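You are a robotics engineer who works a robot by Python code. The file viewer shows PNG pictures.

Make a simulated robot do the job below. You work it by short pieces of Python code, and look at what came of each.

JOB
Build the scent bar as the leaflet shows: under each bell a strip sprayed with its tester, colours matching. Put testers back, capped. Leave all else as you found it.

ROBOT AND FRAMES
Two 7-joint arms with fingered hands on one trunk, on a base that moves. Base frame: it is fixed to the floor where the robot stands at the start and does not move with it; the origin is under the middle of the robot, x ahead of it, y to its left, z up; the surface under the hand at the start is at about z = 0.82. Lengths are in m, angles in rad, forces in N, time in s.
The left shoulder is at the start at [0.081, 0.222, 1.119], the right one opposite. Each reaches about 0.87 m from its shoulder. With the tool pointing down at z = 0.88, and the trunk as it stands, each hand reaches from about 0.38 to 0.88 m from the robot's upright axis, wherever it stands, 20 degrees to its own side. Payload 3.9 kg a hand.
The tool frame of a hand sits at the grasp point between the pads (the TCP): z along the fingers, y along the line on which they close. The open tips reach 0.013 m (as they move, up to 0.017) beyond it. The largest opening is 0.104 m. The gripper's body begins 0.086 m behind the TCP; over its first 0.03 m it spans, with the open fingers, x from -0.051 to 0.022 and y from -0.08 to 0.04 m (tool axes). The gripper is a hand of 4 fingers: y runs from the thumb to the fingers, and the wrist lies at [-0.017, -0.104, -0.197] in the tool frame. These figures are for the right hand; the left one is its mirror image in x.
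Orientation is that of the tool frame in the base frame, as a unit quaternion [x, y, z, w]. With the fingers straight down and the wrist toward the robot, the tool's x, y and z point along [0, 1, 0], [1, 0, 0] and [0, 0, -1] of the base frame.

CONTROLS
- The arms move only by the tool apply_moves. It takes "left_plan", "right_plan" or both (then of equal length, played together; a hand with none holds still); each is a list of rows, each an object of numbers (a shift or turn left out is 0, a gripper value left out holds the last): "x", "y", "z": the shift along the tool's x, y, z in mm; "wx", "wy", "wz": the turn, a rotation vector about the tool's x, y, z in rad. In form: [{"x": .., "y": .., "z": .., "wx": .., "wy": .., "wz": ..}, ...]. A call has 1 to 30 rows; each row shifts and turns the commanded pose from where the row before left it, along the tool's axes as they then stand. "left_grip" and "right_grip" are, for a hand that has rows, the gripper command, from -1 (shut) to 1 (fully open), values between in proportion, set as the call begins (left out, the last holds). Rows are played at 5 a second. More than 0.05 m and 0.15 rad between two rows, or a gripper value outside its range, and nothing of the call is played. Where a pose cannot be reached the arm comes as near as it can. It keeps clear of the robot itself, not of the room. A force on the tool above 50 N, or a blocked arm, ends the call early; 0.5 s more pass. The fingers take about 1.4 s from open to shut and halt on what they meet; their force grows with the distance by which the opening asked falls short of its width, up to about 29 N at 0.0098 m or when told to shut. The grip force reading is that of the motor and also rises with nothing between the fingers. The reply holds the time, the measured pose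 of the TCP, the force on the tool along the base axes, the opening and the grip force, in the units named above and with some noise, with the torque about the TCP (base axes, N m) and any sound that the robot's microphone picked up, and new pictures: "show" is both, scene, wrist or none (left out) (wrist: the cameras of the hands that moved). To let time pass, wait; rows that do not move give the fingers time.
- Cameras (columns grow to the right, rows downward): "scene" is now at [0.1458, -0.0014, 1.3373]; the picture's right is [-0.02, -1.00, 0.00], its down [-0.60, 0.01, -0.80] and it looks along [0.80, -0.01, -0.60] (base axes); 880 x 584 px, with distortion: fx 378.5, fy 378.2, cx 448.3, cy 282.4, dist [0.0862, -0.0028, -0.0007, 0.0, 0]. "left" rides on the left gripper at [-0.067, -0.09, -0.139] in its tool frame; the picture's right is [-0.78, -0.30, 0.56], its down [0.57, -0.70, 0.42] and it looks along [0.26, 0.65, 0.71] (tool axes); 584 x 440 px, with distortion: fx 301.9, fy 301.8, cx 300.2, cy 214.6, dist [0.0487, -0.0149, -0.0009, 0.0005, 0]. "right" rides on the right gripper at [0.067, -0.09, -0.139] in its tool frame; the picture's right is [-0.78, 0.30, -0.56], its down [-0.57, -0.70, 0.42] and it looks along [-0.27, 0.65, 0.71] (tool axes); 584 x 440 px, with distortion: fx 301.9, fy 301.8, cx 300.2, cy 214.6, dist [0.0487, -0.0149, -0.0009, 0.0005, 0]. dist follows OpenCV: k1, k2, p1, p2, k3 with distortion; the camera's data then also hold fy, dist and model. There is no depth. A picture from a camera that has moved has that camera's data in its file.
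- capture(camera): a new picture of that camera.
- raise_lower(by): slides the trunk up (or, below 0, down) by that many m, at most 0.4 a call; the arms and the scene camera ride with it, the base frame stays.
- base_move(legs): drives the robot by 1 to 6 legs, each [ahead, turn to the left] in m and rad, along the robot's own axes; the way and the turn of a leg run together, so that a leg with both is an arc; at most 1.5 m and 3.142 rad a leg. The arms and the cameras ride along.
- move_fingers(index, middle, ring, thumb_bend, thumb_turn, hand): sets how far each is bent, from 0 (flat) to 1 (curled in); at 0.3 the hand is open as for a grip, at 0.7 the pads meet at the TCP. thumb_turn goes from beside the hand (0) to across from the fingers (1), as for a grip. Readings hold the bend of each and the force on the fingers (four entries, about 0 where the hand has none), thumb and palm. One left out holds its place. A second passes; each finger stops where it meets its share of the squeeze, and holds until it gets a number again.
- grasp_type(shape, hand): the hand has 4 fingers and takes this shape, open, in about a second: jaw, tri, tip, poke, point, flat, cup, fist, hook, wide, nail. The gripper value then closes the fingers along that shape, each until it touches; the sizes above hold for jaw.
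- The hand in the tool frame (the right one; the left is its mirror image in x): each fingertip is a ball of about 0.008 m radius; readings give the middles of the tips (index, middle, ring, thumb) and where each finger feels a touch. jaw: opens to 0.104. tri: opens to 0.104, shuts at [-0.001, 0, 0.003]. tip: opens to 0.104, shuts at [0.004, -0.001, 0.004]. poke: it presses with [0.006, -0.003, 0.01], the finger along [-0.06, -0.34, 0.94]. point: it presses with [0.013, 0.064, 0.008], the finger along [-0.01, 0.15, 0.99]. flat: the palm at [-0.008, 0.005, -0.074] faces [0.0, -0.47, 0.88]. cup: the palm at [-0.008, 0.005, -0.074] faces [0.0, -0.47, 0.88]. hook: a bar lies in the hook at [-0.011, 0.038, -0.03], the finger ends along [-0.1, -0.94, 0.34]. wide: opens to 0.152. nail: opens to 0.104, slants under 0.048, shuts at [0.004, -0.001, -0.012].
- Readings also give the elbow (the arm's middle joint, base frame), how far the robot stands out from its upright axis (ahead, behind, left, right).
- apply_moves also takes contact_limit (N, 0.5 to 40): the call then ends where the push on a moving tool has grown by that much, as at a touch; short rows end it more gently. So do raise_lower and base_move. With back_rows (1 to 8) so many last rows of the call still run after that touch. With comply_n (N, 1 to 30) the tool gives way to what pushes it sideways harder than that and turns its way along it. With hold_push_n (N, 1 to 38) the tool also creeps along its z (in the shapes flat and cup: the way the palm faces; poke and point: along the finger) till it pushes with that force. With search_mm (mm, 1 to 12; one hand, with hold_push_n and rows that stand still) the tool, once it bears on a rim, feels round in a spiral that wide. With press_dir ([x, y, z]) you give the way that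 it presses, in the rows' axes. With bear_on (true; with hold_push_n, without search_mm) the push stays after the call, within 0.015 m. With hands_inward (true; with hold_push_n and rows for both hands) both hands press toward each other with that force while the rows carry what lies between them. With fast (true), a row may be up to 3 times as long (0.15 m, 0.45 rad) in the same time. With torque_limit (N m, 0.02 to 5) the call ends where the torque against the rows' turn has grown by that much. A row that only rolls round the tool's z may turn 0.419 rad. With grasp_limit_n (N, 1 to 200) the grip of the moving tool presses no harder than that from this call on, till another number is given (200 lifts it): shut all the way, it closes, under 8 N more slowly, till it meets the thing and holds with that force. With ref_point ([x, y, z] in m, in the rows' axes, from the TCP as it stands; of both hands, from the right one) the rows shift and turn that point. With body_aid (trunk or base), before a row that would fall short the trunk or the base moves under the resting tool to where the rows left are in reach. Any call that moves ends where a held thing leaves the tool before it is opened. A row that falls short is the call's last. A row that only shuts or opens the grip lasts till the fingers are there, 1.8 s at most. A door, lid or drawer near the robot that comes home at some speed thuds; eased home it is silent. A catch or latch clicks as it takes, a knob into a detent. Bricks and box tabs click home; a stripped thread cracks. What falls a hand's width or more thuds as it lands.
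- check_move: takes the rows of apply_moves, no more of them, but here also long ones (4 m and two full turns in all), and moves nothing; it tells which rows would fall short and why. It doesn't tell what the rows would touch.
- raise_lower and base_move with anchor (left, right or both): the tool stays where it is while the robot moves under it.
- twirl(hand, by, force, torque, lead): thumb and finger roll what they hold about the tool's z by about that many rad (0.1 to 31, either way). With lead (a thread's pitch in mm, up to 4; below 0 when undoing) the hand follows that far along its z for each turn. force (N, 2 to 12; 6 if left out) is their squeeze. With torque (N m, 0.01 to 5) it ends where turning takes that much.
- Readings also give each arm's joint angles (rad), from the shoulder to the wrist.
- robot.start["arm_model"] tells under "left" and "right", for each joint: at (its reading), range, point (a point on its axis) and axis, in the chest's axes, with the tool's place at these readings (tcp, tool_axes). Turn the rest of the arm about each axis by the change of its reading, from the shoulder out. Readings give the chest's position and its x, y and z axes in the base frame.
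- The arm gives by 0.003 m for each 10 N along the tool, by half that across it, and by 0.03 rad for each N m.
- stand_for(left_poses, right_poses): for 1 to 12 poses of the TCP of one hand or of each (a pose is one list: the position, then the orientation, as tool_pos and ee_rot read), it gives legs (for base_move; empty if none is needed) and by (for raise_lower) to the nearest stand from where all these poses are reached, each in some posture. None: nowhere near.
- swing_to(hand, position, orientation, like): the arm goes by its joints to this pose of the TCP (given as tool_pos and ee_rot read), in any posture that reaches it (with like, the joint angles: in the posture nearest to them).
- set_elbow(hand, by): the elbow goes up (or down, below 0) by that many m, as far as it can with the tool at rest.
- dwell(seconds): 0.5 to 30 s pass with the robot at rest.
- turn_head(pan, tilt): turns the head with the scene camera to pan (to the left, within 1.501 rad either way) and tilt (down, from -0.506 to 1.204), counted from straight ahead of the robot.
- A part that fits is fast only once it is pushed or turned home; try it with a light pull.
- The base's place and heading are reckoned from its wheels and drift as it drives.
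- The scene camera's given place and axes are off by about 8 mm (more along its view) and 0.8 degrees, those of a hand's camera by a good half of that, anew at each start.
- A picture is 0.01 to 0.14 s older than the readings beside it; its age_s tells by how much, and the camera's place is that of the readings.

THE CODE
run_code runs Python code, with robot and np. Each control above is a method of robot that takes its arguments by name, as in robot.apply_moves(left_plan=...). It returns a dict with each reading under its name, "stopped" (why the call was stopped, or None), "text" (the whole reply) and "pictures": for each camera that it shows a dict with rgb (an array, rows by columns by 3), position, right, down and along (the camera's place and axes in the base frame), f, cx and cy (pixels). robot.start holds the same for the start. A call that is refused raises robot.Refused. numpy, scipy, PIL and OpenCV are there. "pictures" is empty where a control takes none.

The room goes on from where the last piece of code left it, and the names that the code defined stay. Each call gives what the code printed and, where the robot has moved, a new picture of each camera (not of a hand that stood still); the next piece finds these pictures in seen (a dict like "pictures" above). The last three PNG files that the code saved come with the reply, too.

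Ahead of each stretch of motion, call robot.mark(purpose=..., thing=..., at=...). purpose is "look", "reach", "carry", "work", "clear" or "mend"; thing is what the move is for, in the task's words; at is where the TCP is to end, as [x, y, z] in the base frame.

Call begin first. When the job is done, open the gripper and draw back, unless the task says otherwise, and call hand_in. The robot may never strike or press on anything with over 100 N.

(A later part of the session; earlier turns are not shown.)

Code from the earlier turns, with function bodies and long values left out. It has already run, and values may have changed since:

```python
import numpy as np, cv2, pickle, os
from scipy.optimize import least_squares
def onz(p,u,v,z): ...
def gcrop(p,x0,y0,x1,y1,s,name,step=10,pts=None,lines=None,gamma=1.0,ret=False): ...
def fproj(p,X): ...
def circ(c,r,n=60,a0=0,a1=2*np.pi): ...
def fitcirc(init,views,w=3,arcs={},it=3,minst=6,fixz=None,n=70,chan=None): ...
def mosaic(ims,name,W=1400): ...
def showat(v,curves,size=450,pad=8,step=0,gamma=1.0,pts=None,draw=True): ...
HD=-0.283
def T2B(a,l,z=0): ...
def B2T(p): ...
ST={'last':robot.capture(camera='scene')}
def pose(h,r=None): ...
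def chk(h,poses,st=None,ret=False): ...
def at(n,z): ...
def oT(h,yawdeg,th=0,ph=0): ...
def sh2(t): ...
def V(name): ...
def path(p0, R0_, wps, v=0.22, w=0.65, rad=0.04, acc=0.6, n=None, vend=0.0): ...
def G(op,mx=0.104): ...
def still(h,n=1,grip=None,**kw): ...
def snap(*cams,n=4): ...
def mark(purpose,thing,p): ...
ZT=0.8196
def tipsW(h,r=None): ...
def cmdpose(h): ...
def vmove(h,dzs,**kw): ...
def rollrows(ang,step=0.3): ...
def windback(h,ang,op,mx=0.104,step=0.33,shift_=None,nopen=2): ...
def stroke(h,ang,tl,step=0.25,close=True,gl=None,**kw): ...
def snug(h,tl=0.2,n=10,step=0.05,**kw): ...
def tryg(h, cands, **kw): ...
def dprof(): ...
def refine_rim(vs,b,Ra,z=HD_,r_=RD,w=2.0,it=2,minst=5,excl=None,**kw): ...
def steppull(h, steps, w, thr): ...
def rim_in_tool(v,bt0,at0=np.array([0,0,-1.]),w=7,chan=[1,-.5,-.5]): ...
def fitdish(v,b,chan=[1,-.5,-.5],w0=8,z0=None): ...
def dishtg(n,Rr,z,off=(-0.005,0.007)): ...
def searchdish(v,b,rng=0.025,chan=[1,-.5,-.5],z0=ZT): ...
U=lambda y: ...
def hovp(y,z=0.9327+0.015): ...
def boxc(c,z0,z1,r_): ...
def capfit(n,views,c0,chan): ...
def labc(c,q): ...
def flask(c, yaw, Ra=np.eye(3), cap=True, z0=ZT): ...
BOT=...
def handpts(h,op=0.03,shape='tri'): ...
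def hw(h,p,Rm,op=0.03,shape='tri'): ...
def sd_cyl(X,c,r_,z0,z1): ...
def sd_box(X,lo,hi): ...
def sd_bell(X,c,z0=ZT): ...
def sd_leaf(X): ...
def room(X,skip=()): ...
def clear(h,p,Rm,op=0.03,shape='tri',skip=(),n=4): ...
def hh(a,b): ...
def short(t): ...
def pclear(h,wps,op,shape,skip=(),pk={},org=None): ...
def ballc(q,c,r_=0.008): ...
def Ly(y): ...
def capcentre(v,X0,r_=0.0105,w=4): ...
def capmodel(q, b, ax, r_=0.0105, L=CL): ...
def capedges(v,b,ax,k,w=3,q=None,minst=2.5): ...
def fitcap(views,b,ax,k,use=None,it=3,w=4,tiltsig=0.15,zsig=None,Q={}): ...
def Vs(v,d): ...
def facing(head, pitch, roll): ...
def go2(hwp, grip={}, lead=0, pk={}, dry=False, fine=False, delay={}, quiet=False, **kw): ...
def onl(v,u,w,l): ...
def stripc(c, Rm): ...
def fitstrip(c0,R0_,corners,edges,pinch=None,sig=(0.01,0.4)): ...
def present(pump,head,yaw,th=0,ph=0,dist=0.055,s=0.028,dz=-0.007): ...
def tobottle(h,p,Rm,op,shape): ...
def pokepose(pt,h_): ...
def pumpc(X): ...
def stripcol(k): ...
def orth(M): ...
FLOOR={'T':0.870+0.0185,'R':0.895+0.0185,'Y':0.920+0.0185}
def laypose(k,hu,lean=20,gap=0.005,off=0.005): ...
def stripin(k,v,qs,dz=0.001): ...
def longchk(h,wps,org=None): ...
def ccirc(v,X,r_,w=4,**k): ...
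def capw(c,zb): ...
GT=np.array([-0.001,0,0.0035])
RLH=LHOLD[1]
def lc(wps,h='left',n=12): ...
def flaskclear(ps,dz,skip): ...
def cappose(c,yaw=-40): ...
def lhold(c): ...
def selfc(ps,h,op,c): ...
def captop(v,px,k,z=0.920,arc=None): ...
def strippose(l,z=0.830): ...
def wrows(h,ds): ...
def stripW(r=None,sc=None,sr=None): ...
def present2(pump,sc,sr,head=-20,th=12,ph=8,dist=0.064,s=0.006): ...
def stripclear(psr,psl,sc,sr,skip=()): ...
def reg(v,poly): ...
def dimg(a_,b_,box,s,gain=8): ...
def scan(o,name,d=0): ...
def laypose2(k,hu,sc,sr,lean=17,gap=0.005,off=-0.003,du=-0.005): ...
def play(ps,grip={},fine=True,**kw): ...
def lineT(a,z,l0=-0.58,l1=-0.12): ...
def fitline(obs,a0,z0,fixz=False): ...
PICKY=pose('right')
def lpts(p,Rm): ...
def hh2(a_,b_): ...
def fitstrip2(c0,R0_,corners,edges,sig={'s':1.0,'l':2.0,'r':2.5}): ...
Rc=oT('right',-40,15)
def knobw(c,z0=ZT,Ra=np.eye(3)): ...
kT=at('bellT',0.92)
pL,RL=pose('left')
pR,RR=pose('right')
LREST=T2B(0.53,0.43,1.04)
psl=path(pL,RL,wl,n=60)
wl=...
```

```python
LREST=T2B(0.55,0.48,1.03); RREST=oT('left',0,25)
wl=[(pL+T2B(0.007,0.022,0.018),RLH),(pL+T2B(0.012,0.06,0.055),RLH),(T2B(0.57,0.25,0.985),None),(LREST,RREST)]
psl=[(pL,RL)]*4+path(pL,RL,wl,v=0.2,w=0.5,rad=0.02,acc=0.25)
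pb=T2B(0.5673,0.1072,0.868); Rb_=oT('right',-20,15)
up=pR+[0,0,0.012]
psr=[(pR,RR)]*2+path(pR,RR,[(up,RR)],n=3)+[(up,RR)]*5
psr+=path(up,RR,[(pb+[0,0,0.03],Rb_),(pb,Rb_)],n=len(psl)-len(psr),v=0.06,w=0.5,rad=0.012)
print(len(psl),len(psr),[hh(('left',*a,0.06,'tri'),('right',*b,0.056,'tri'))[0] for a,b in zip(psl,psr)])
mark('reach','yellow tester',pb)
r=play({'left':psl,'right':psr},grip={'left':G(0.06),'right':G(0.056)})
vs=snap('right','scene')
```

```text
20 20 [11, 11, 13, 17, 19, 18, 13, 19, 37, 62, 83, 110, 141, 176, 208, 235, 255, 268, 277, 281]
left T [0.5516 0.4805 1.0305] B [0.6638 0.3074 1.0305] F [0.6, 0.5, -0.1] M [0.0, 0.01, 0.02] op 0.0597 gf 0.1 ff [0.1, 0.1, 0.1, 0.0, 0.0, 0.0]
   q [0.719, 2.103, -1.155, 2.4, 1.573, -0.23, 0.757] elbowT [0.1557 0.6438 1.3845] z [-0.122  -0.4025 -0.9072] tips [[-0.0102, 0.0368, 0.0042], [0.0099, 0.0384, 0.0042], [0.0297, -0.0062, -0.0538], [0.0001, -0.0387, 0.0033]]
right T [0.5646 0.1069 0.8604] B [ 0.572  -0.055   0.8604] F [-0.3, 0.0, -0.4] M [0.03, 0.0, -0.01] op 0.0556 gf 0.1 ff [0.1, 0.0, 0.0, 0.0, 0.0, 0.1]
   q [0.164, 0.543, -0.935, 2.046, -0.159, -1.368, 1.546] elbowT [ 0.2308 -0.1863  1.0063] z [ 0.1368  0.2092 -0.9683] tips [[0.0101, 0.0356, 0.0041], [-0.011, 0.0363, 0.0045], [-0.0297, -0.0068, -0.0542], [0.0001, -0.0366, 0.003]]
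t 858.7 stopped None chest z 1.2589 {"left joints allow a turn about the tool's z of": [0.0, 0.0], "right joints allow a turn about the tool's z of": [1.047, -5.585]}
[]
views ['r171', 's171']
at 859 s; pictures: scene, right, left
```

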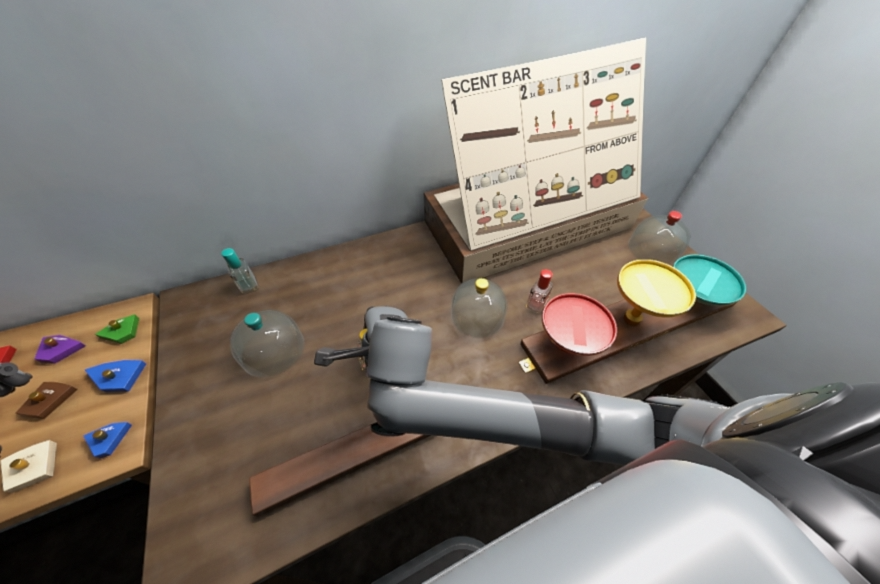

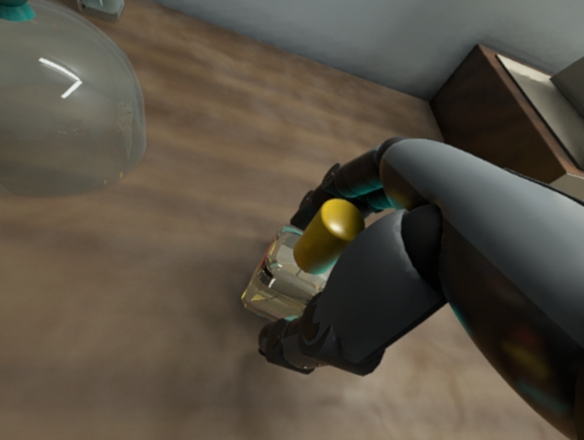

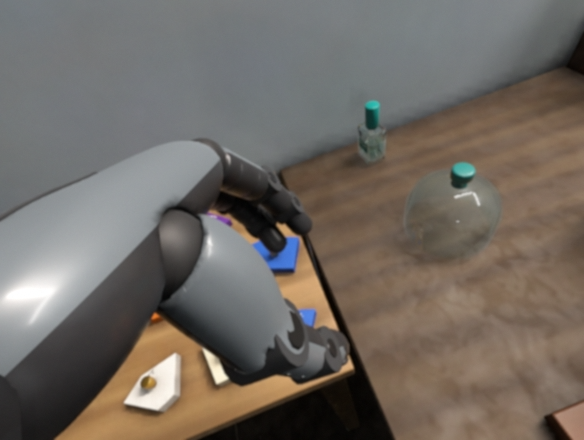

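```python
for z in (0.8683,0.8604):
    p=PICKY[0].copy(); p[2]=z
    print(z,clear('right',p,PICKY[1],0.06,'tri',n=6))
q=captop('r171',(343,218),'Y',z=0.920); print('cap',B2T(q[:3]),q[3])
p_,R_=pose('right'); print('grasp pt',B2T(p_+R_@GT))
mosaic([showat('r171',flask(q[:2],HD+np.radians(-20)),size=600,pad=14,gamma=0.7)],'m.png',700)
print(np.degrees(np.arctan2(*B2T(PICKY[1][:,1])[[1,0]])),np.degrees(np.arctan2(*B2T(R_[:,1])[[1,0]])))
```

```text
0.8683 [('box', 29), ('table', 35), ('leaf', 38), ('dishY', 43), ('botR', 46), ('dishR', 75)]
0.8604 [('table', 27), ('box', 29), ('leaf', 34), ('botR', 39), ('dishY', 43), ('dishR', 69)]
cap [0.565  0.1066 0.92  ] 0.01047887189544638
grasp pt [0.5645 0.1068 0.8568]
-98.43772385225988 -20.087723444578504
at 859 s; pictures: m.png
```

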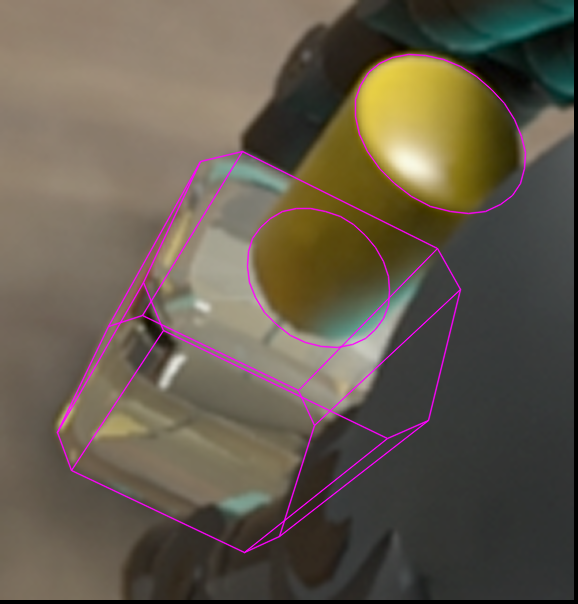

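```python
r=still('right',1,grip=-1,grasp_limit_n=22)
pG,RG=pose('right')
home=PICKY[0].copy(); home[2]=pG[2]
w=[(pG+[0,0,0.075],RG),(T2B(0.565,-0.04,1.0),oT('right',-35,15)),(T2B(0.595,-0.31,1.005),oT('right',-85,15)),(home+T2B(-0.004,0,0.09),PICKY[1]),(home+[0,0,0.005],PICKY[1])]
print(longchk('right',w),pclear('right',w,0.03,'tri',skip=('botY',)))
ps=go2({'right':w},dry=True,fine=True,pk=dict(v=0.17,w=0.6,rad=0.035))
print(flaskclear(ps['right'],pG[2]-ZT,('botY','table')))
```

```text
right T [0.5646 0.1071 0.8607] B [ 0.5721 -0.0548  0.8607] F [0.6, -0.4, 0.3] M [-0.01, -0.03, 0.02] op 0.0235 gf 22.2 ff [10.9, 9.0, 0.1, 0.0, 20.1, 0.0]
   q [0.164, 0.543, -0.934, 2.046, -0.159, -1.368, 1.546] elbowT [ 0.2308 -0.1863  1.0063] z [ 0.1368  0.2092 -0.9683] tips [[0.0078, 0.0191, 0.0038], [-0.0116, 0.0196, 0.0042], [-0.0301, -0.0069, -0.0594], [-0.0013, -0.0242, 0.0034]]
t 860.6 stopped None chest z 1.2589 {'left_mean force': [-0.03, 0.1, 0.19], 'right_mean force': [0.08, 0.1, -0.17], 'right_touch': [[0.008, 0.0144, 0.0044], [-0.0106, 0.0134, 0.0041], None, [-0.0016, -0.0183, 0.0028]], "right joints allow a turn about the tool's z of": [1.047, -5.585]}
every row is in reach [('box', 30), ('table', 31), ('leaf', 37), ('botR', 43)]
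DRY 21 every row is in reach
[('box', 19), ('leaf', 30), ('bellY', 36), ('botR', 42)]
at 861 s; pictures: scene, right
```

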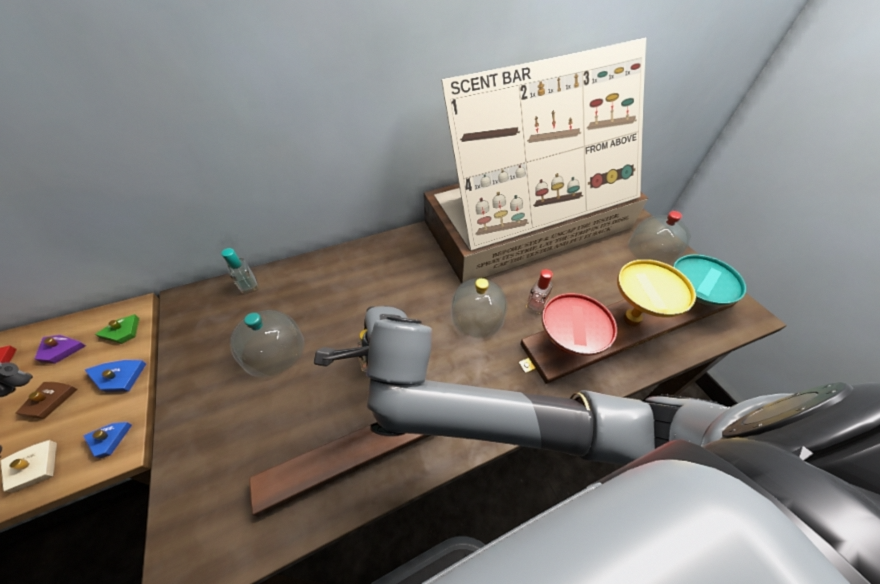

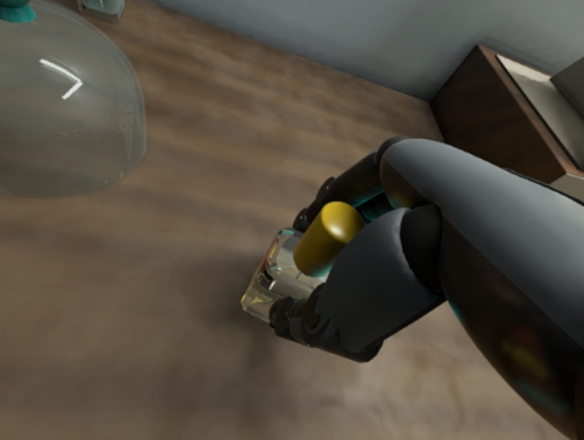

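```python
mark('carry','yellow tester',home)
r=go2({'right':w},fine=True,pk=dict(v=0.17,w=0.6,rad=0.035))
print('err',B2T(pose('right')[0]-home))
```

```text
21 rows
right T [ 0.6263 -0.3636  0.865 ] B [ 0.4999 -0.524   0.865 ] F [-0.1, -0.1, -1.0] M [-0.02, 0.04, 0.02] op 0.0229 gf 21.9 ff [11.5, 9.0, 0.0, 0.0, 20.5, 0.1]
   q [0.117, 0.646, -0.127, 1.546, -0.03, -1.538, 1.937] elbowT [ 0.2282 -0.2307  1.0287] z [ 0.2402 -0.1002 -0.9655] tips [[0.0078, 0.0191, 0.0038], [-0.0116, 0.0196, 0.0042], [-0.0297, -0.0053, -0.0641], [0.0002, -0.0236, 0.003]]
t 865.2 stopped None chest z 1.2586 {'right_touch': [[0.008, 0.0142, 0.0039], [-0.0109, 0.0144, 0.0036], None, [0.0005, -0.0174, 0.003]], "right joints allow a turn about the tool's z of": [1.745, -6.283]}
err [ 0.0013 -0.0013  0.0043]
at 865 s; pictures: scene, right
```

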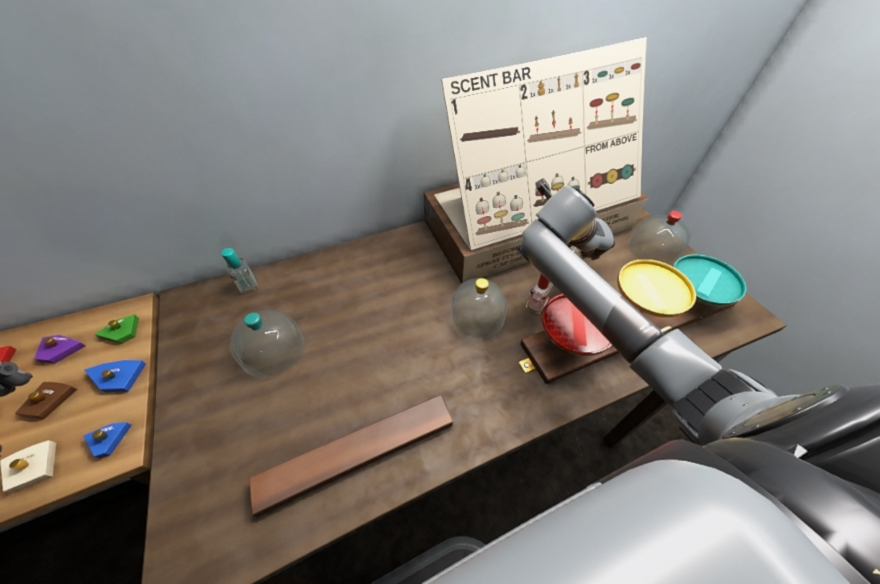

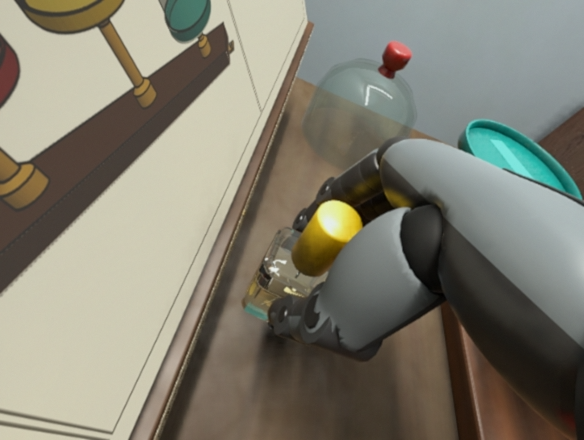

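```python
r=vmove('right',[-2,-1.5,-1.5,-1.5,-1.5],contact_limit=2.5)
vs=snap('right','scene')
```

```text
right T [ 0.6272 -0.363   0.8607] B [ 0.5009 -0.5237  0.8607] F [0.3, 1.2, 0.7] M [-0.02, 0.01, 0.02] op 0.0229 gf 22.1 ff [11.7, 9.2, 0.0, 0.1, 20.6, 0.1]
   q [0.12, 0.639, -0.133, 1.532, -0.038, -1.534, 1.946] elbowT [ 0.2312 -0.2271  1.0289] z [ 0.2426 -0.1059 -0.9643] tips [[0.0078, 0.0191, 0.0038], [-0.0116, 0.0196, 0.0042], [-0.0297, -0.0053, -0.0641], [0.0002, -0.0236, 0.003]]
t 866.8 stopped stopped in row 5 (right hand): the force on the tool changed by as much as was asked; the commanded pose now lies on the row's line, as far along as the tool got chest z 1.2586 {'right_touch': [[0.0077, 0.0139, 0.0043], [-0.0108, 0.0138, 0.0043], None, [0.0007, -0.0185, 0.0037]], "right joints allow a turn about the tool's z of": [1.745, -6.283], 'stopped in row 5 (right hand)': "the force on the tool changed by as much as was asked; the commanded pose now lies on the row's line, as far along as the tool got"}
views ['r172', 's172']
at 867 s; pictures: scene, right
```

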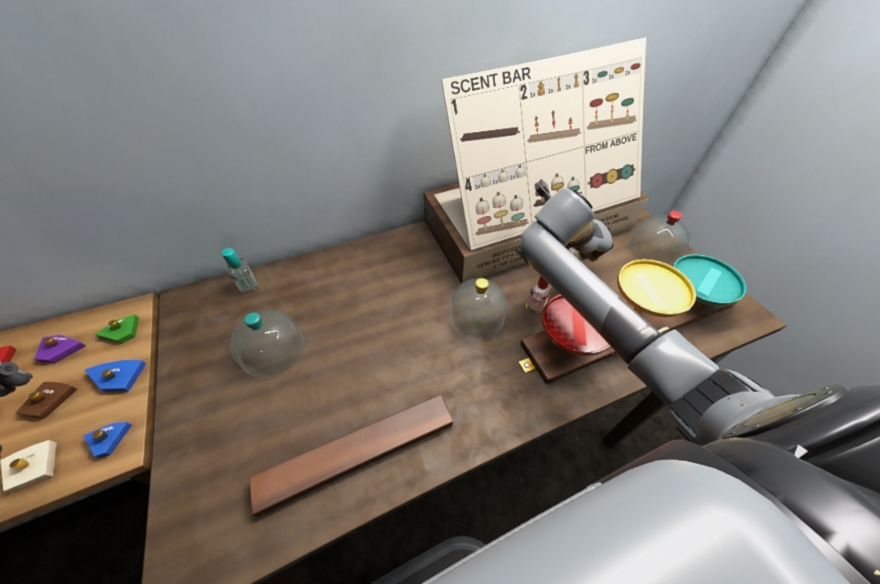

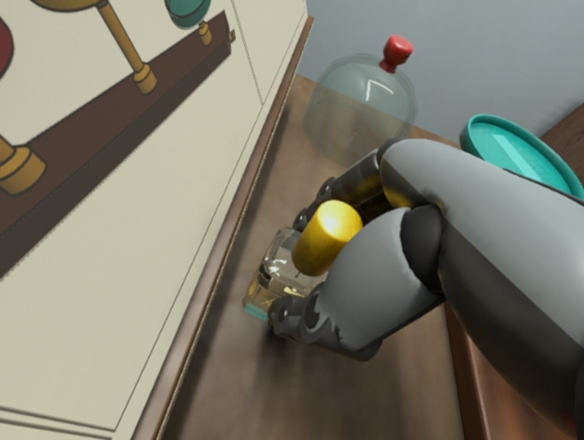

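```python
BOT['Y']['c']=T2B(0.626,-0.363,0)[:2]
vl=snap('left')[0]
def knobtop(v,px,k,z=0.9225):
    X0=onz(V(v),*px,z); return fitcirc([*X0,0.0115],[v],w=2.5,n=60,fixz=z)['init']
for k,obs in (('T',[('s172',(252.5,318)),(vl,(463,170))]),('Y',[('s172',(481.7,283.2))]),('R',[('s172',(675,215)),('r172',(400,42))])):
    for v,px in obs:
        q=knobtop(v,px,k); print(k,v,B2T(q[:3]),q[3],'model',B2T(at('bell'+k,0)))
def reach(p,Rm):
    t=chk('right',[(pose('right')[0]+[0,0,0.12],pose('right')[1]),(p+[0,0,0.06],Rm),(p,Rm)]); return short(t)
for name,p in (('bellR',at('bellR',0.92)),('dT',at('peg3',0.989)),('dY',at('peg2',1.039)),('dR',at('peg1',1.014)),('bellY',at('bellY',0.92))):
    for th in (0,8):
        print(name,th,[(yw,reach(p,oT('right',yw,th))) for yw in (-100,-80,-60,-40,-20)])
```

```text
views ['l173']
T s172 [0.6692 0.2682 0.9225] 0.011326797367941455 model [0.6688 0.2681 0.    ]
T l173 [0.6687 0.268  0.9225] 0.011154046059321708 model [0.6688 0.2681 0.    ]
Y s172 [ 0.587  -0.1173  0.9225] 0.011486000254618293 model [ 0.585  -0.1169  0.    ]
R s172 [ 0.5931 -0.5757  0.9225] 0.011553616061104452 model [ 0.5917 -0.5738  0.    ]
R r172 [ 0.5902 -0.5724  0.9225] 0.01136331935656223 model [ 0.5917 -0.5738  0.    ]
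bellR 0 [(-100, 'ok'), (-80, 'ok'), (-60, 'ok'), (-40, 'ok'), (-20, 'ok')]
bellR 8 [(-100, 'ok'), (-80, 'ok'), (-60, 'ok'), (-40, 'ok'), (-20, 'ok')]
dT 0 [(-100, 'ok'), (-80, 'ok'), (-60, 'ok'), (-40, 'ok'), (-20, 'ok')]
dT 8 [(-100, 'ok'), (-80, 'ok'), (-60, 'ok'), (-40, 'ok'), (-20, 'ok')]
dY 0 [(-100, 'ok'), (-80, 'ok'), (-60, 'ok'), (-40, 'ok'), (-20, 'ok')]
dY 8 [(-100, 'ok'), (-80, 'ok'), (-60, 'ok'), (-40, 'ok'), (-20, 'ok')]
dR 0 [(-100, 'ok'), (-80, "row 2: the arm would meet the robot's body; short by 0.015 m and 0.035"), (-60, 'ok'), (-40, "row 2: the arm would meet the robot's body; short by 0.017 m and 0.07 "), (-20, "row 2: the arm would meet the robot's body; short by 0.029 m and 0.157")]
dR 8 [(-100, 'row 2: joint 4, 6 at its end (1 is at the shoulder); short by 0.042 m '), (-80, 'ok'), (-60, "row 2: the arm would meet the robot's body; short by 0.017 m and 0.052"), (-40, "row 2: the arm would meet the robot's body; short by 0.031 m and 0.14 "), (-20, "row 2: the arm would meet the robot's body; short by 0.029 m and 0.157")]
bellY 0 [(-100, 'ok'), (-80, 'ok'), (-60, 'ok'), (-40, 'ok'), (-20, 'ok')]
bellY 8 [(-100, 'ok'), (-80, 'ok'), (-60, 'ok'), (-40, 'ok'), (-20, 'ok')]
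at 867 s; pictures: scene
```

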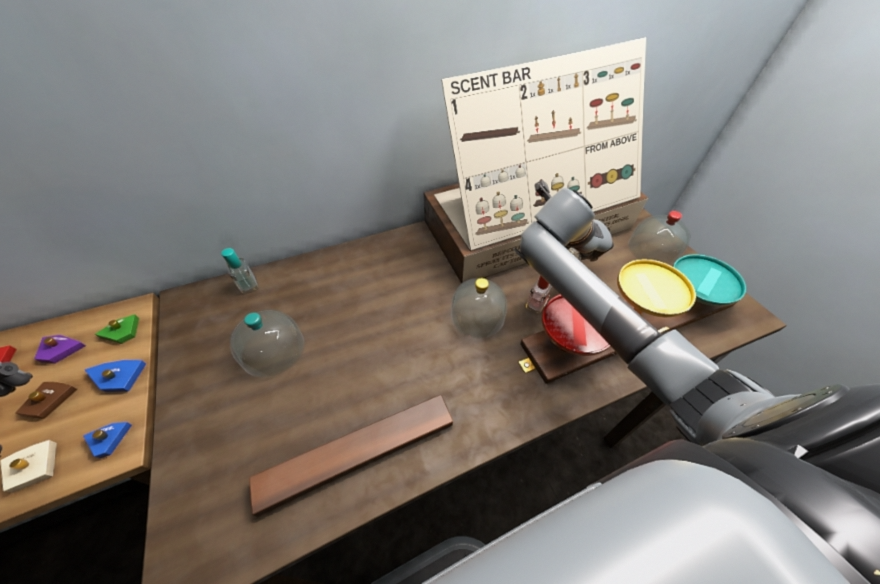

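```python
print(ST['last']['trunk travel left (down, up)'])
pS,RS=cmdpose('right'); print(B2T(pS),B2T(pose('right')[0]))
RkT=oT('right',-25,0); GK=np.array([-0.001,-0.002,0.004])
def knobgrip(c,Rm,z=0.915): return np.r_[c[:2],z]-Rm@GK
gT=knobgrip(T2B(0.6695,0.268,0),RkT); print(B2T(gT))
w=[(pS+T2B(-0.003,0,0.10),RS),(T2B(0.595,-0.26,1.0),oT('right',-85,12)),(T2B(0.60,0.05,1.0),oT('right',-40,3)),(gT+T2B(-0.004,-0.012,0.06),RkT),(gT,RkT)]
print(longchk('right',w),pclear('right',w,0.056,'tri'))
ps=go2({'right':w},dry=True,lead=3,pk=dict(v=0.23,w=0.6,rad=0.03,acc=0.4))['right']
for p,Rm in ps: print(B2T(p),clear('right',p,Rm,0.056,'tri',n=2),hh(('left',*pose('left'),0.06,'tri'),('right',p,Rm,0.056,'tri'))[0])
```

```text
[-0.711, 0.229]
[ 0.6267 -0.3627  0.8606] [ 0.6272 -0.363   0.8607]
[0.6717 0.2681 0.919 ]
every row is in reach [('botY', 3), ('bellT', 12), ('box', 27), ('table', 31)]
DRY 24 every row is in reach
[ 0.6267 -0.3627  0.8606] [('botY', 3), ('table', 27)] 665
[ 0.6267 -0.3627  0.8606] [('botY', 3), ('table', 27)] 665
[ 0.6267 -0.3627  0.8606] [('botY', 3), ('table', 27)] 665
[ 0.6264 -0.3627  0.8705] [('botY', 3), ('box', 28)] 665
[ 0.6257 -0.3627  0.8956] [('botY', 8), ('box', 29)] 666
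[ 0.6244 -0.3624  0.9359] [('botY', 20), ('leaf', 43)] 667
[ 0.6168 -0.3378  0.9701] [('botY', 38), ('leaf', 66)] 641
[ 0.6053 -0.297   0.9858] [('botY', 60), ('botR', 67)] 603
[ 0.5965 -0.2545  0.9982] [('botR', 74), ('leaf', 92)] 565
[ 0.5958 -0.2094  1.    ] [('botR', 71), ('bellY', 78)] 525
[ 0.5965 -0.1642  1.    ] [('bellY', 66), ('botR', 80)] 486
[ 0.5973 -0.1189  1.    ] [('bellY', 68), ('leaf', 82)] 448
[ 0.598  -0.0737  1.    ] [('bellY', 66), ('leaf', 87)] 411
[ 0.5987 -0.0285  1.    ] [('bellY', 79), ('leaf', 113)] 368
[0.5995 0.0168 1.    ] [('bellY', 110), ('box', 139)] 324
[0.6046 0.0616 0.9986] [('bellY', 149), ('table', 167)] 283
[0.618  0.1046 0.9944] [('bellT', 155), ('table', 163)] 248
[0.632  0.1474 0.9901] [('bellT', 118), ('table', 159)] 206
[0.6461 0.1902 0.9857] [('bellT', 82), ('table', 155)] 164
[0.6594 0.2307 0.9815] [('bellT', 57), ('table', 151)] 126
[0.668  0.257  0.9638] [('bellT', 35), ('botT', 132)] 97
[0.6703 0.2638 0.9402] [('bellT', 17), ('table', 110)] 85
[0.6713 0.2668 0.9252] [('bellT', 12), ('table', 95)] 79
[0.6717 0.2681 0.919 ] [('bellT', 12), ('table', 88)] 76
at 867 s; pictures: scene
```

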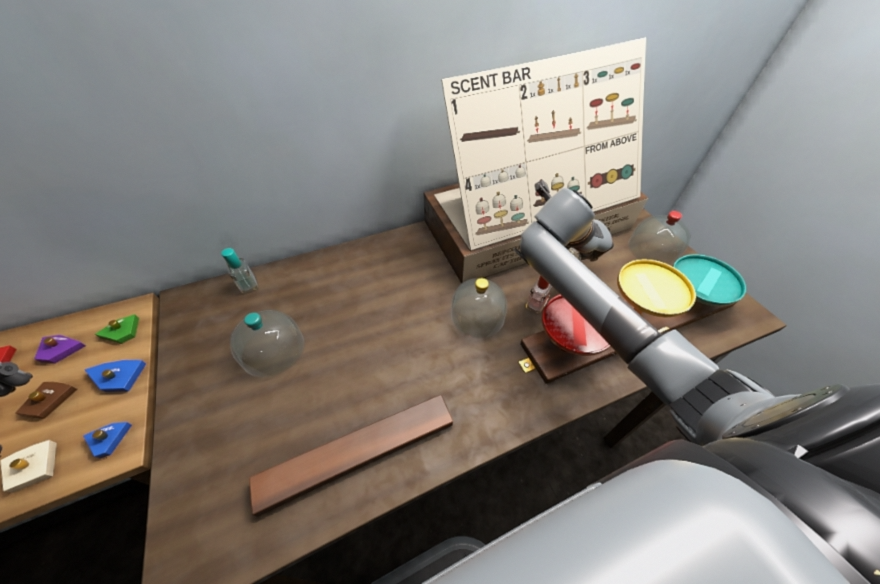

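```python
RkT=oT('right',-18,0); gT=knobgrip(T2B(0.6695,0.268,0),RkT)
w=[(pS+T2B(-0.003,0,0.10),RS),(T2B(0.595,-0.26,1.0),oT('right',-85,12)),(T2B(0.60,0.05,1.0),oT('right',-38,3)),(gT+T2B(-0.003,-0.008,0.06),RkT),(gT,RkT)]
mark('reach','teal bell',gT)
r=go2({'right':w},grip={'right':G(0.056)},lead=4,pk=dict(v=0.22,w=0.6,rad=0.03,acc=0.3))
vs=snap('right','left','scene')
print('err',B2T(pose('right')[0]-gT))
```

```text
27 rows
right T [0.6709 0.2665 0.9196] B [0.7186 0.0686 0.9196] F [0.8, -0.2, 0.1] M [-0.03, -0.02, -0.02] op 0.0561 gf 0.0 ff [0.1, 0.1, 0.0, 0.1, 0.1, 0.1]
   q [0.983, 0.145, -1.208, 1.384, 0.316, -1.611, 1.658] elbowT [ 0.4215 -0.0307  1.102 ] z [-0.0027  0.0008 -1.    ] tips [[0.0096, 0.0348, 0.0042], [-0.011, 0.0366, 0.0037], [-0.0302, -0.0068, -0.0543], [-0.0001, -0.0371, 0.0028]]
t 873.8 stopped None chest z 1.2572 {"right joints allow a turn about the tool's z of": [0.698, -2.443]}
views ['r174', 'l174', 's174']
err [-0.0009 -0.0018  0.0006]
at 874 s; pictures: scene, right
```

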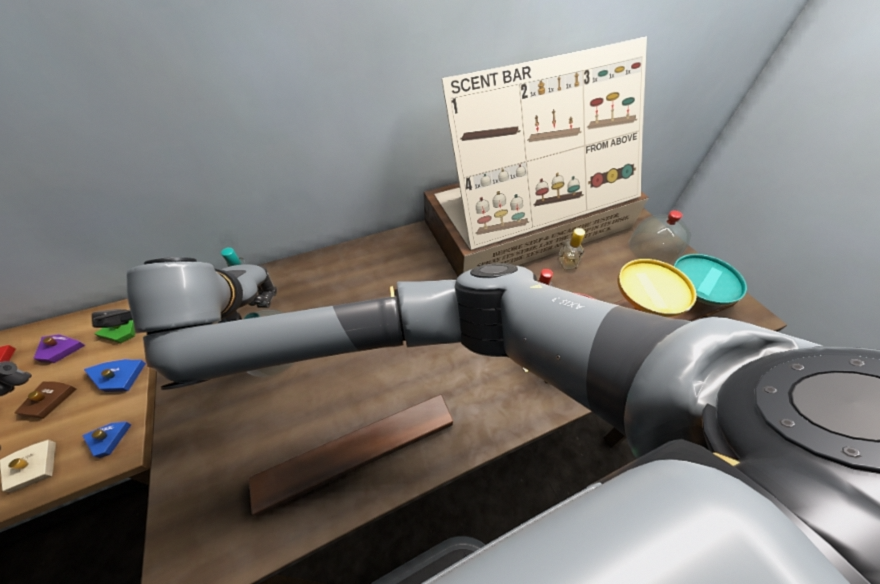

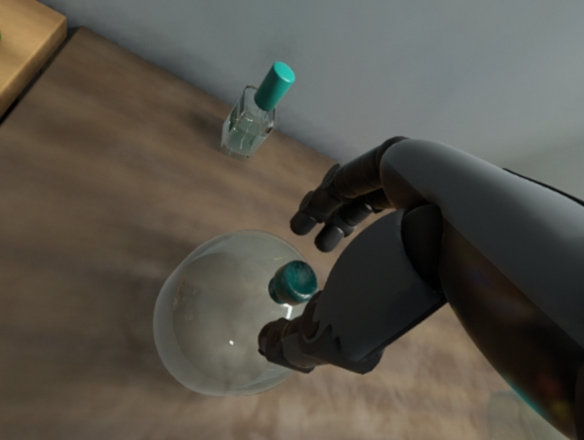

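```python
KN=[(0.103,0.0112),(0.0925,0.012),(0.0845,0.006),(0.0815,0.008)]
def bellw(c,z0=ZT,Ra=np.eye(3)): return [np.r_[c[:2],z0]+circ([0,0,z],r_)@Ra.T for z,r_ in [(0,0.053),(0.103,0.0112),(0.0925,0.012)]]
q=knobtop('r174',(299,277),'T'); p_,R_=pose('right'); print(B2T(q[:3]),q[3],'tool',R_.T@(q[:3]-p_))
c=T2B(0.6688,0.268,0)
ims=[showat('r174',bellw(q),size=650,pad=25,gamma=0.7),showat('l174',bellw(c)+[ballc(V('l174'),t) for t in tipsW('right')[[0,1,3]]],size=650,pad=15,gamma=0.7)]
mosaic(ims,'m.png',1400)
```

```text
[0.6665 0.2675 0.9225] 0.011171068969985792 tool [-0.0004 -0.0045 -0.0029]
at 874 s; pictures: m.png
```

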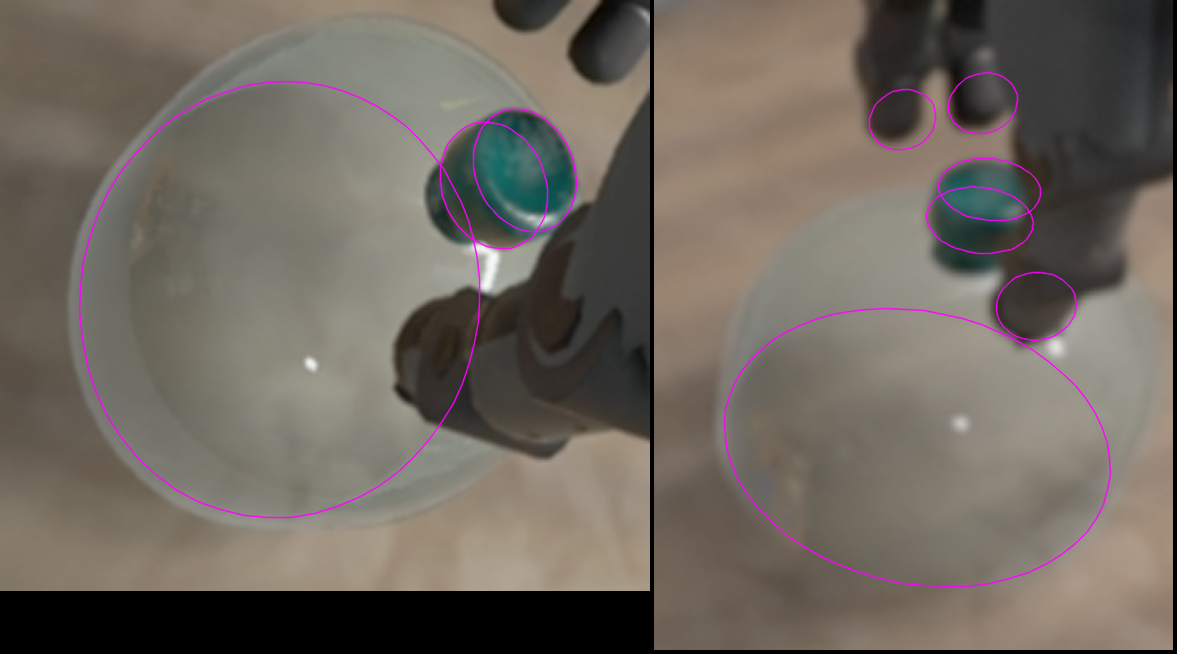

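```python
r=still('right',1,grip=-1,grasp_limit_n=20)
vs=snap('right','left')
q=knobtop(vs[0],(299,277),'T'); p_,R_=pose('right'); print(B2T(q[:3]),q[3],'tool',R_.T@(q[:3]-p_))
ims=[showat(vs[0],bellw(q),size=650,pad=25,gamma=0.7),showat(vs[1],bellw(c)+[ballc(V(vs[1]),t) for t in tipsW('right')[[0,1,3]]],size=650,pad=15,gamma=0.7)]
mosaic(ims,'m.png',1400)
```

```text
right T [0.6713 0.2661 0.9195] B [0.7189 0.0681 0.9195] F [0.4, -0.4, -0.3] M [0.02, 0.0, 0.02] op 0.0135 gf 10.1 ff [0.2, 1.6, 0.0, 0.0, 1.3, 0.1]
   q [0.983, 0.145, -1.206, 1.382, 0.316, -1.609, 1.658] elbowT [ 0.4215 -0.0307  1.102 ] z [-0.0009  0.0018 -1.    ] tips [[0.0077, 0.0125, 0.0042], [-0.0116, 0.0091, 0.0044], [-0.0302, -0.0068, -0.0543], [-0.0003, -0.0247, 0.0033]]
t 875.9 stopped None chest z 1.2573 {'left_mean force': [-0.07, -0.02, 0.15], 'right_mean force': [0.17, -0.01, 0.25], 'right_touch': [None, [-0.007, 0.0038, 0.0053], None, [-0.0006, -0.017, 0.0044]], "right joints allow a turn about the tool's z of": [0.698, -2.443]}
views ['r175', 'l175']
[0.6682 0.2684 0.9225] 0.010716236507416243 tool [ 0.0012 -0.0037 -0.003 ]
at 876 s; pictures: scene, right, m.png
```

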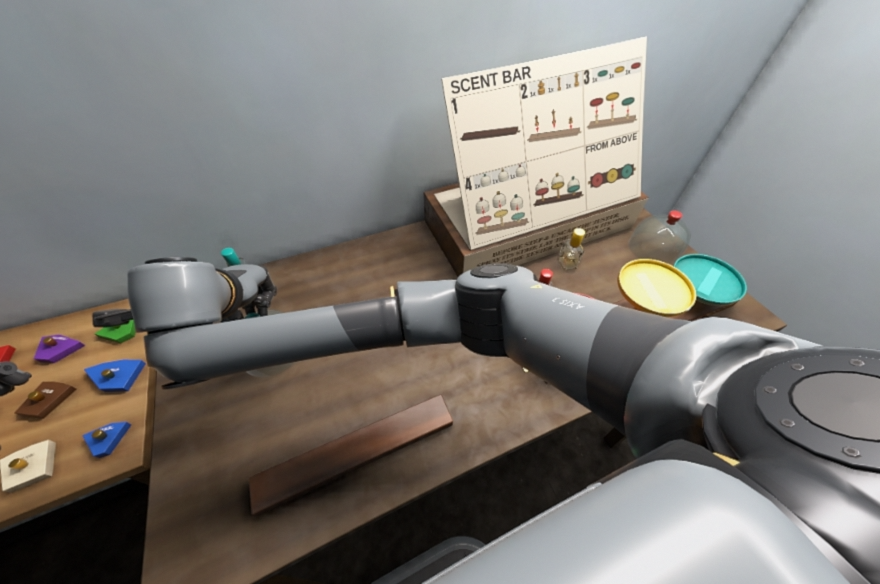

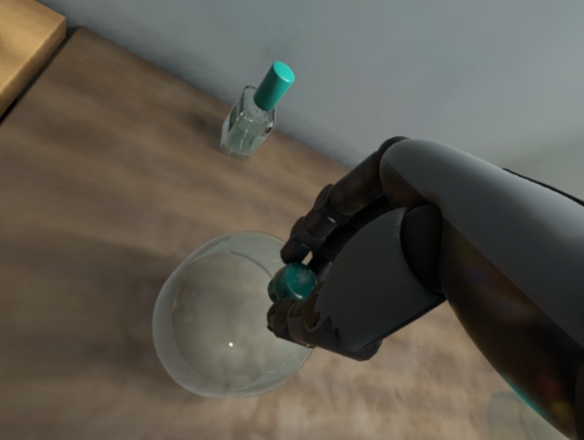

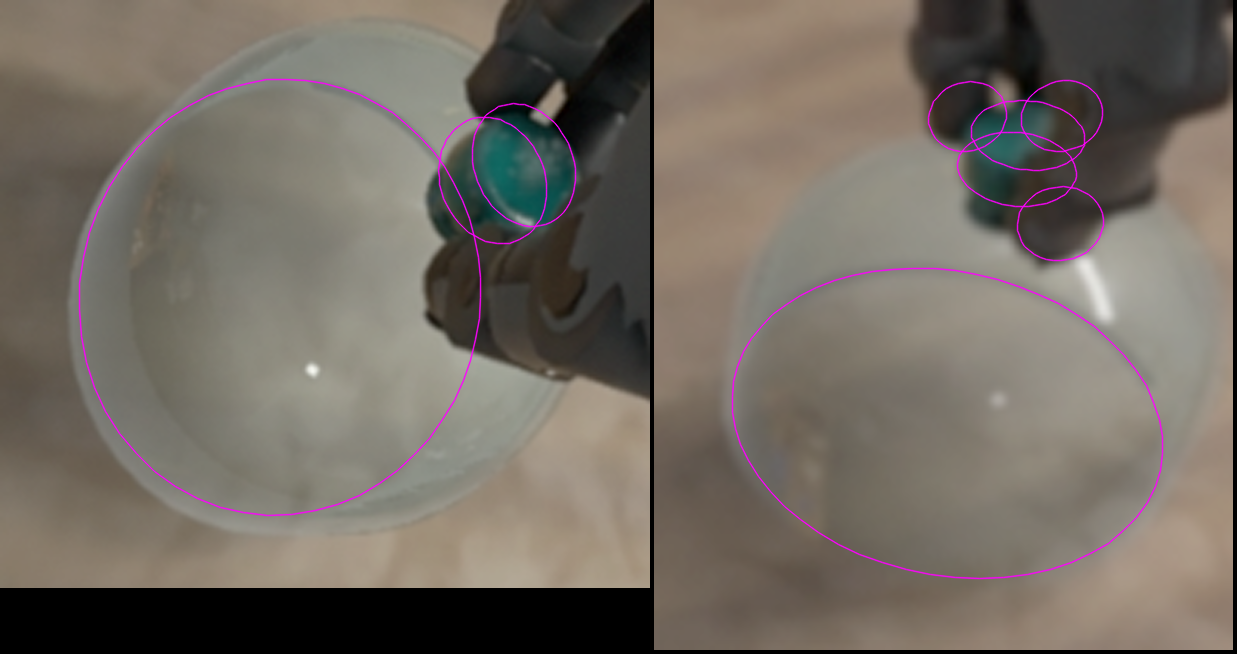

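```python
r=still('right',3,grip=-1,grasp_limit_n=20)
```

```text
right T [0.671  0.2665 0.9192] B [0.7187 0.0685 0.9192] F [-1.0, 0.2, 0.3] M [0.02, 0.0, 0.02] op 0.013 gf 14.1 ff [7.7, 5.1, 0.1, 0.0, 13.0, 0.1]
   q [0.981, 0.145, -1.206, 1.382, 0.316, -1.609, 1.66] elbowT [ 0.4215 -0.0307  1.102 ] z [-0.0009  0.0018 -1.    ] tips [[0.0072, 0.0112, 0.0036], [-0.0113, 0.0079, 0.003], [-0.0293, -0.007, -0.0609], [-0.0011, -0.0217, 0.0024]]
t 876.6 stopped None chest z 1.2572 {'left_mean force': [-0.16, -0.02, -0.3], 'right_mean force': [-0.49, -0.04, 0.4], 'right_touch': [[0.0055, 0.0059, 0.0041], [-0.0071, 0.0049, 0.0044], None, [0.0016, -0.016, 0.0036]], "right joints allow a turn about the tool's z of": [0.698, -2.443]}
at 877 s; pictures: scene
```

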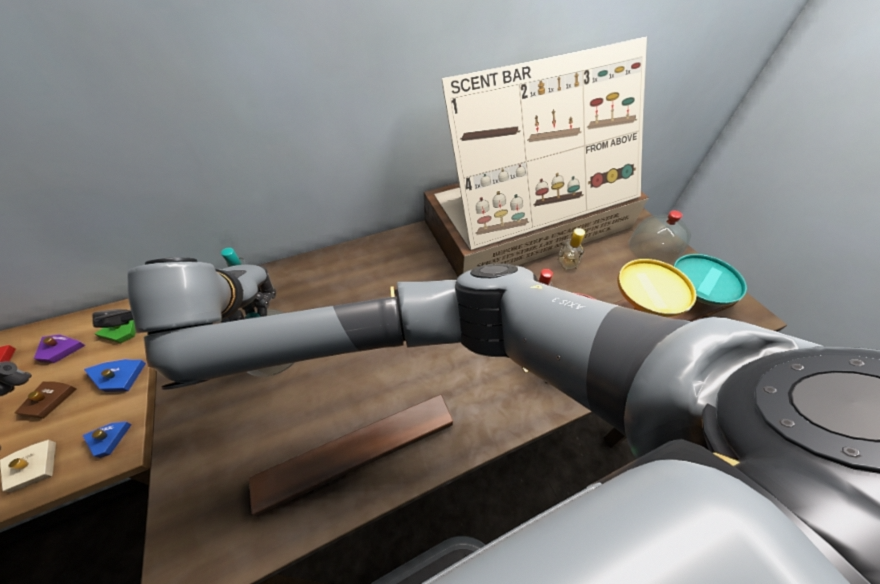

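```python
ref=snap('right','left'); pG,RG=pose('right'); BZ=pG[2]-ZT
pdT=at('peg3',FLOOR['T']+BZ)
mark('carry','teal bell',pdT)
r=vmove('right',[1.5,3,5,7,7,5,2])
vs=snap('right','left')
r=ST['last']
a=V(ref[0])['rgb'][215:415,135:335].astype(np.uint8); b=V(vs[0])['rgb'][215:415,135:335].astype(np.uint8)
mosaic([cv2.resize(x,None,fx=3,fy=3,interpolation=cv2.INTER_CUBIC) for x in (a,b)],'m.png',1300)
```

```text
views ['r176', 'l176']
right T [0.6727 0.268  0.9507] B [0.7208 0.0695 0.9507] F [-0.6, 0.3, -0.8] M [0.01, 0.0, 0.01] op 0.011 gf 20.1 ff [10.4, 8.5, 0.0, 0.0, 17.8, 0.1]
   q [1.005, 0.154, -1.161, 1.431, 0.332, -1.67, 1.632] elbowT [ 0.4265 -0.0332  1.1118] z [-0.0009  0.0018 -1.    ] tips [[0.0072, 0.0112, 0.0036], [-0.0111, 0.0087, 0.0031], [-0.0303, -0.0033, -0.0635], [-0.0013, -0.0211, 0.0031]]
t 878.3 stopped None chest z 1.2572 {'right_touch': [[0.0064, 0.0066, 0.0033], [-0.0056, 0.0045, 0.0036], None, [-0.0007, -0.0143, 0.0035]], "right joints allow a turn about the tool's z of": [0.873, -2.618]}
views ['r177', 'l177']
at 878 s; pictures: scene, right, m.png
```

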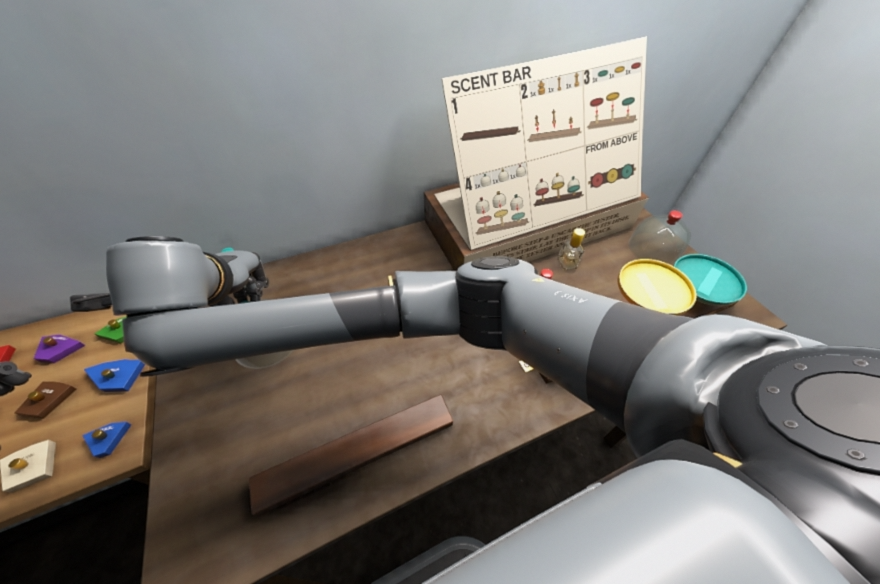

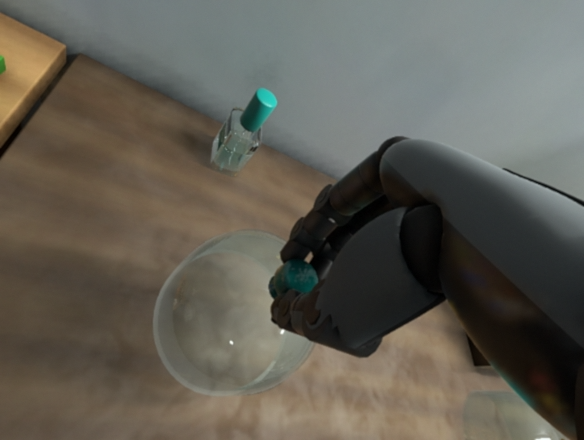

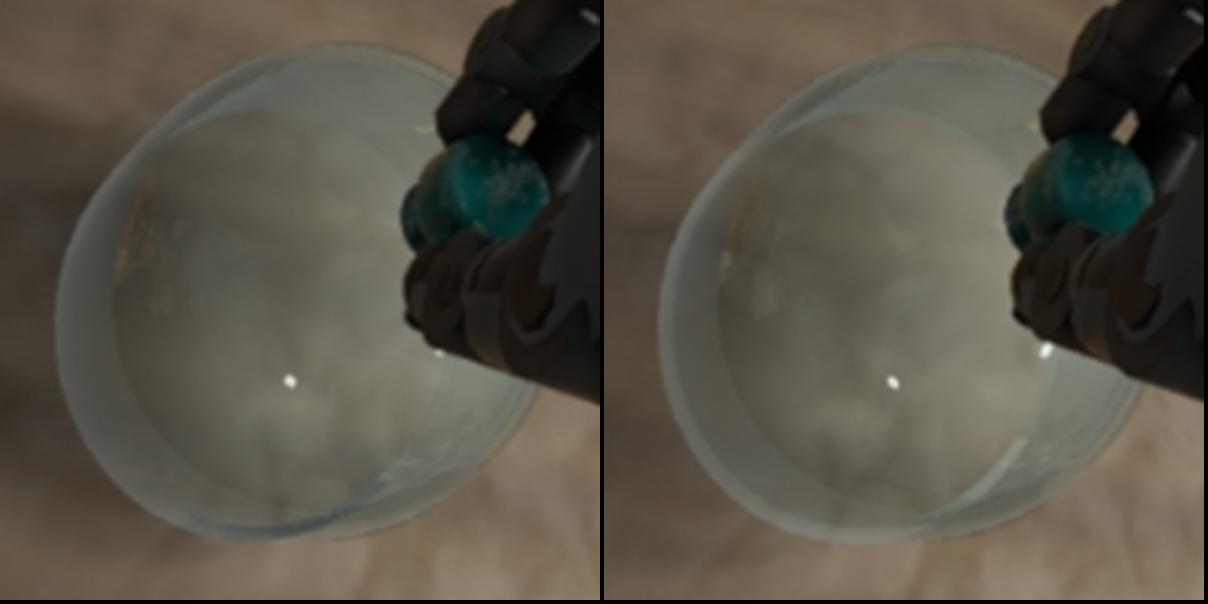

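```python
v='r176'; q=V(v)
pts=np.array([(113,290),(125,220),(170,140),(260,110),(340,135),(140,390),(200,465),(290,505),(440,370),(420,440)])/3+[135,215]
for z in (ZT,ZT+0.01,ZT+0.02):
    X=np.array([onz(q,*p,z) for p in pts]); f=lambda c:np.linalg.norm(X[:,:2]-c[:2],axis=1)-c[2]
    s=least_squares(f,[*X[:,:2].mean(0),0.05]); print(z,B2T(np.r_[s.x[:2],z]),s.x[2],np.round(s.fun*1000,1))
qk=knobtop(v,(299,277),'T'); print(B2T(qk[:3]),qk[3])
cc=pG+RG@np.array([0.0005,-0.0055,0]); 
print(B2T(cc))
ims=[gcrop(q,135,215,335,415,4,None,0,lines=[fproj(q,circ(np.r_[cc[:2],ZT+dz],r_)) for dz,r_ in ((0,0.053),(0,0.0505))],ret=True,gamma=0.6)]
g=q['rgb'][215:415,135:335].astype(float).mean(2); g=cv2.resize(g,None,fx=4,fy=4,interpolation=cv2.INTER_CUBIC); g=np.clip((g-cv2.GaussianBlur(g,(0,0),14))*14+128,0,255).astype(np.uint8)
ims.append(np.dstack([g]*3)); mosaic(ims,'m.png',1650)
```

```text
0.8196 [0.6708 0.263  0.8196] 0.04922778168038733 [-1.   0.4  3.9  1.4 -3.7 -2.7 -1.5  1.9 -1.8  3.1]
0.8296 [0.6682 0.2669 0.8296] 0.04716761359236352 [-0.9  0.3  3.7  1.4 -3.5 -2.6 -1.5  1.8 -1.7  3. ]
0.8396 [0.6655 0.2708 0.8396] 0.045107445503865064 [-0.9  0.3  3.5  1.3 -3.3 -2.4 -1.4  1.7 -1.7  2.8]
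[0.6667 0.2679 0.9225] 0.01180249509834026
[0.6659 0.2687 0.9192]
at 878 s; pictures: m.png
```

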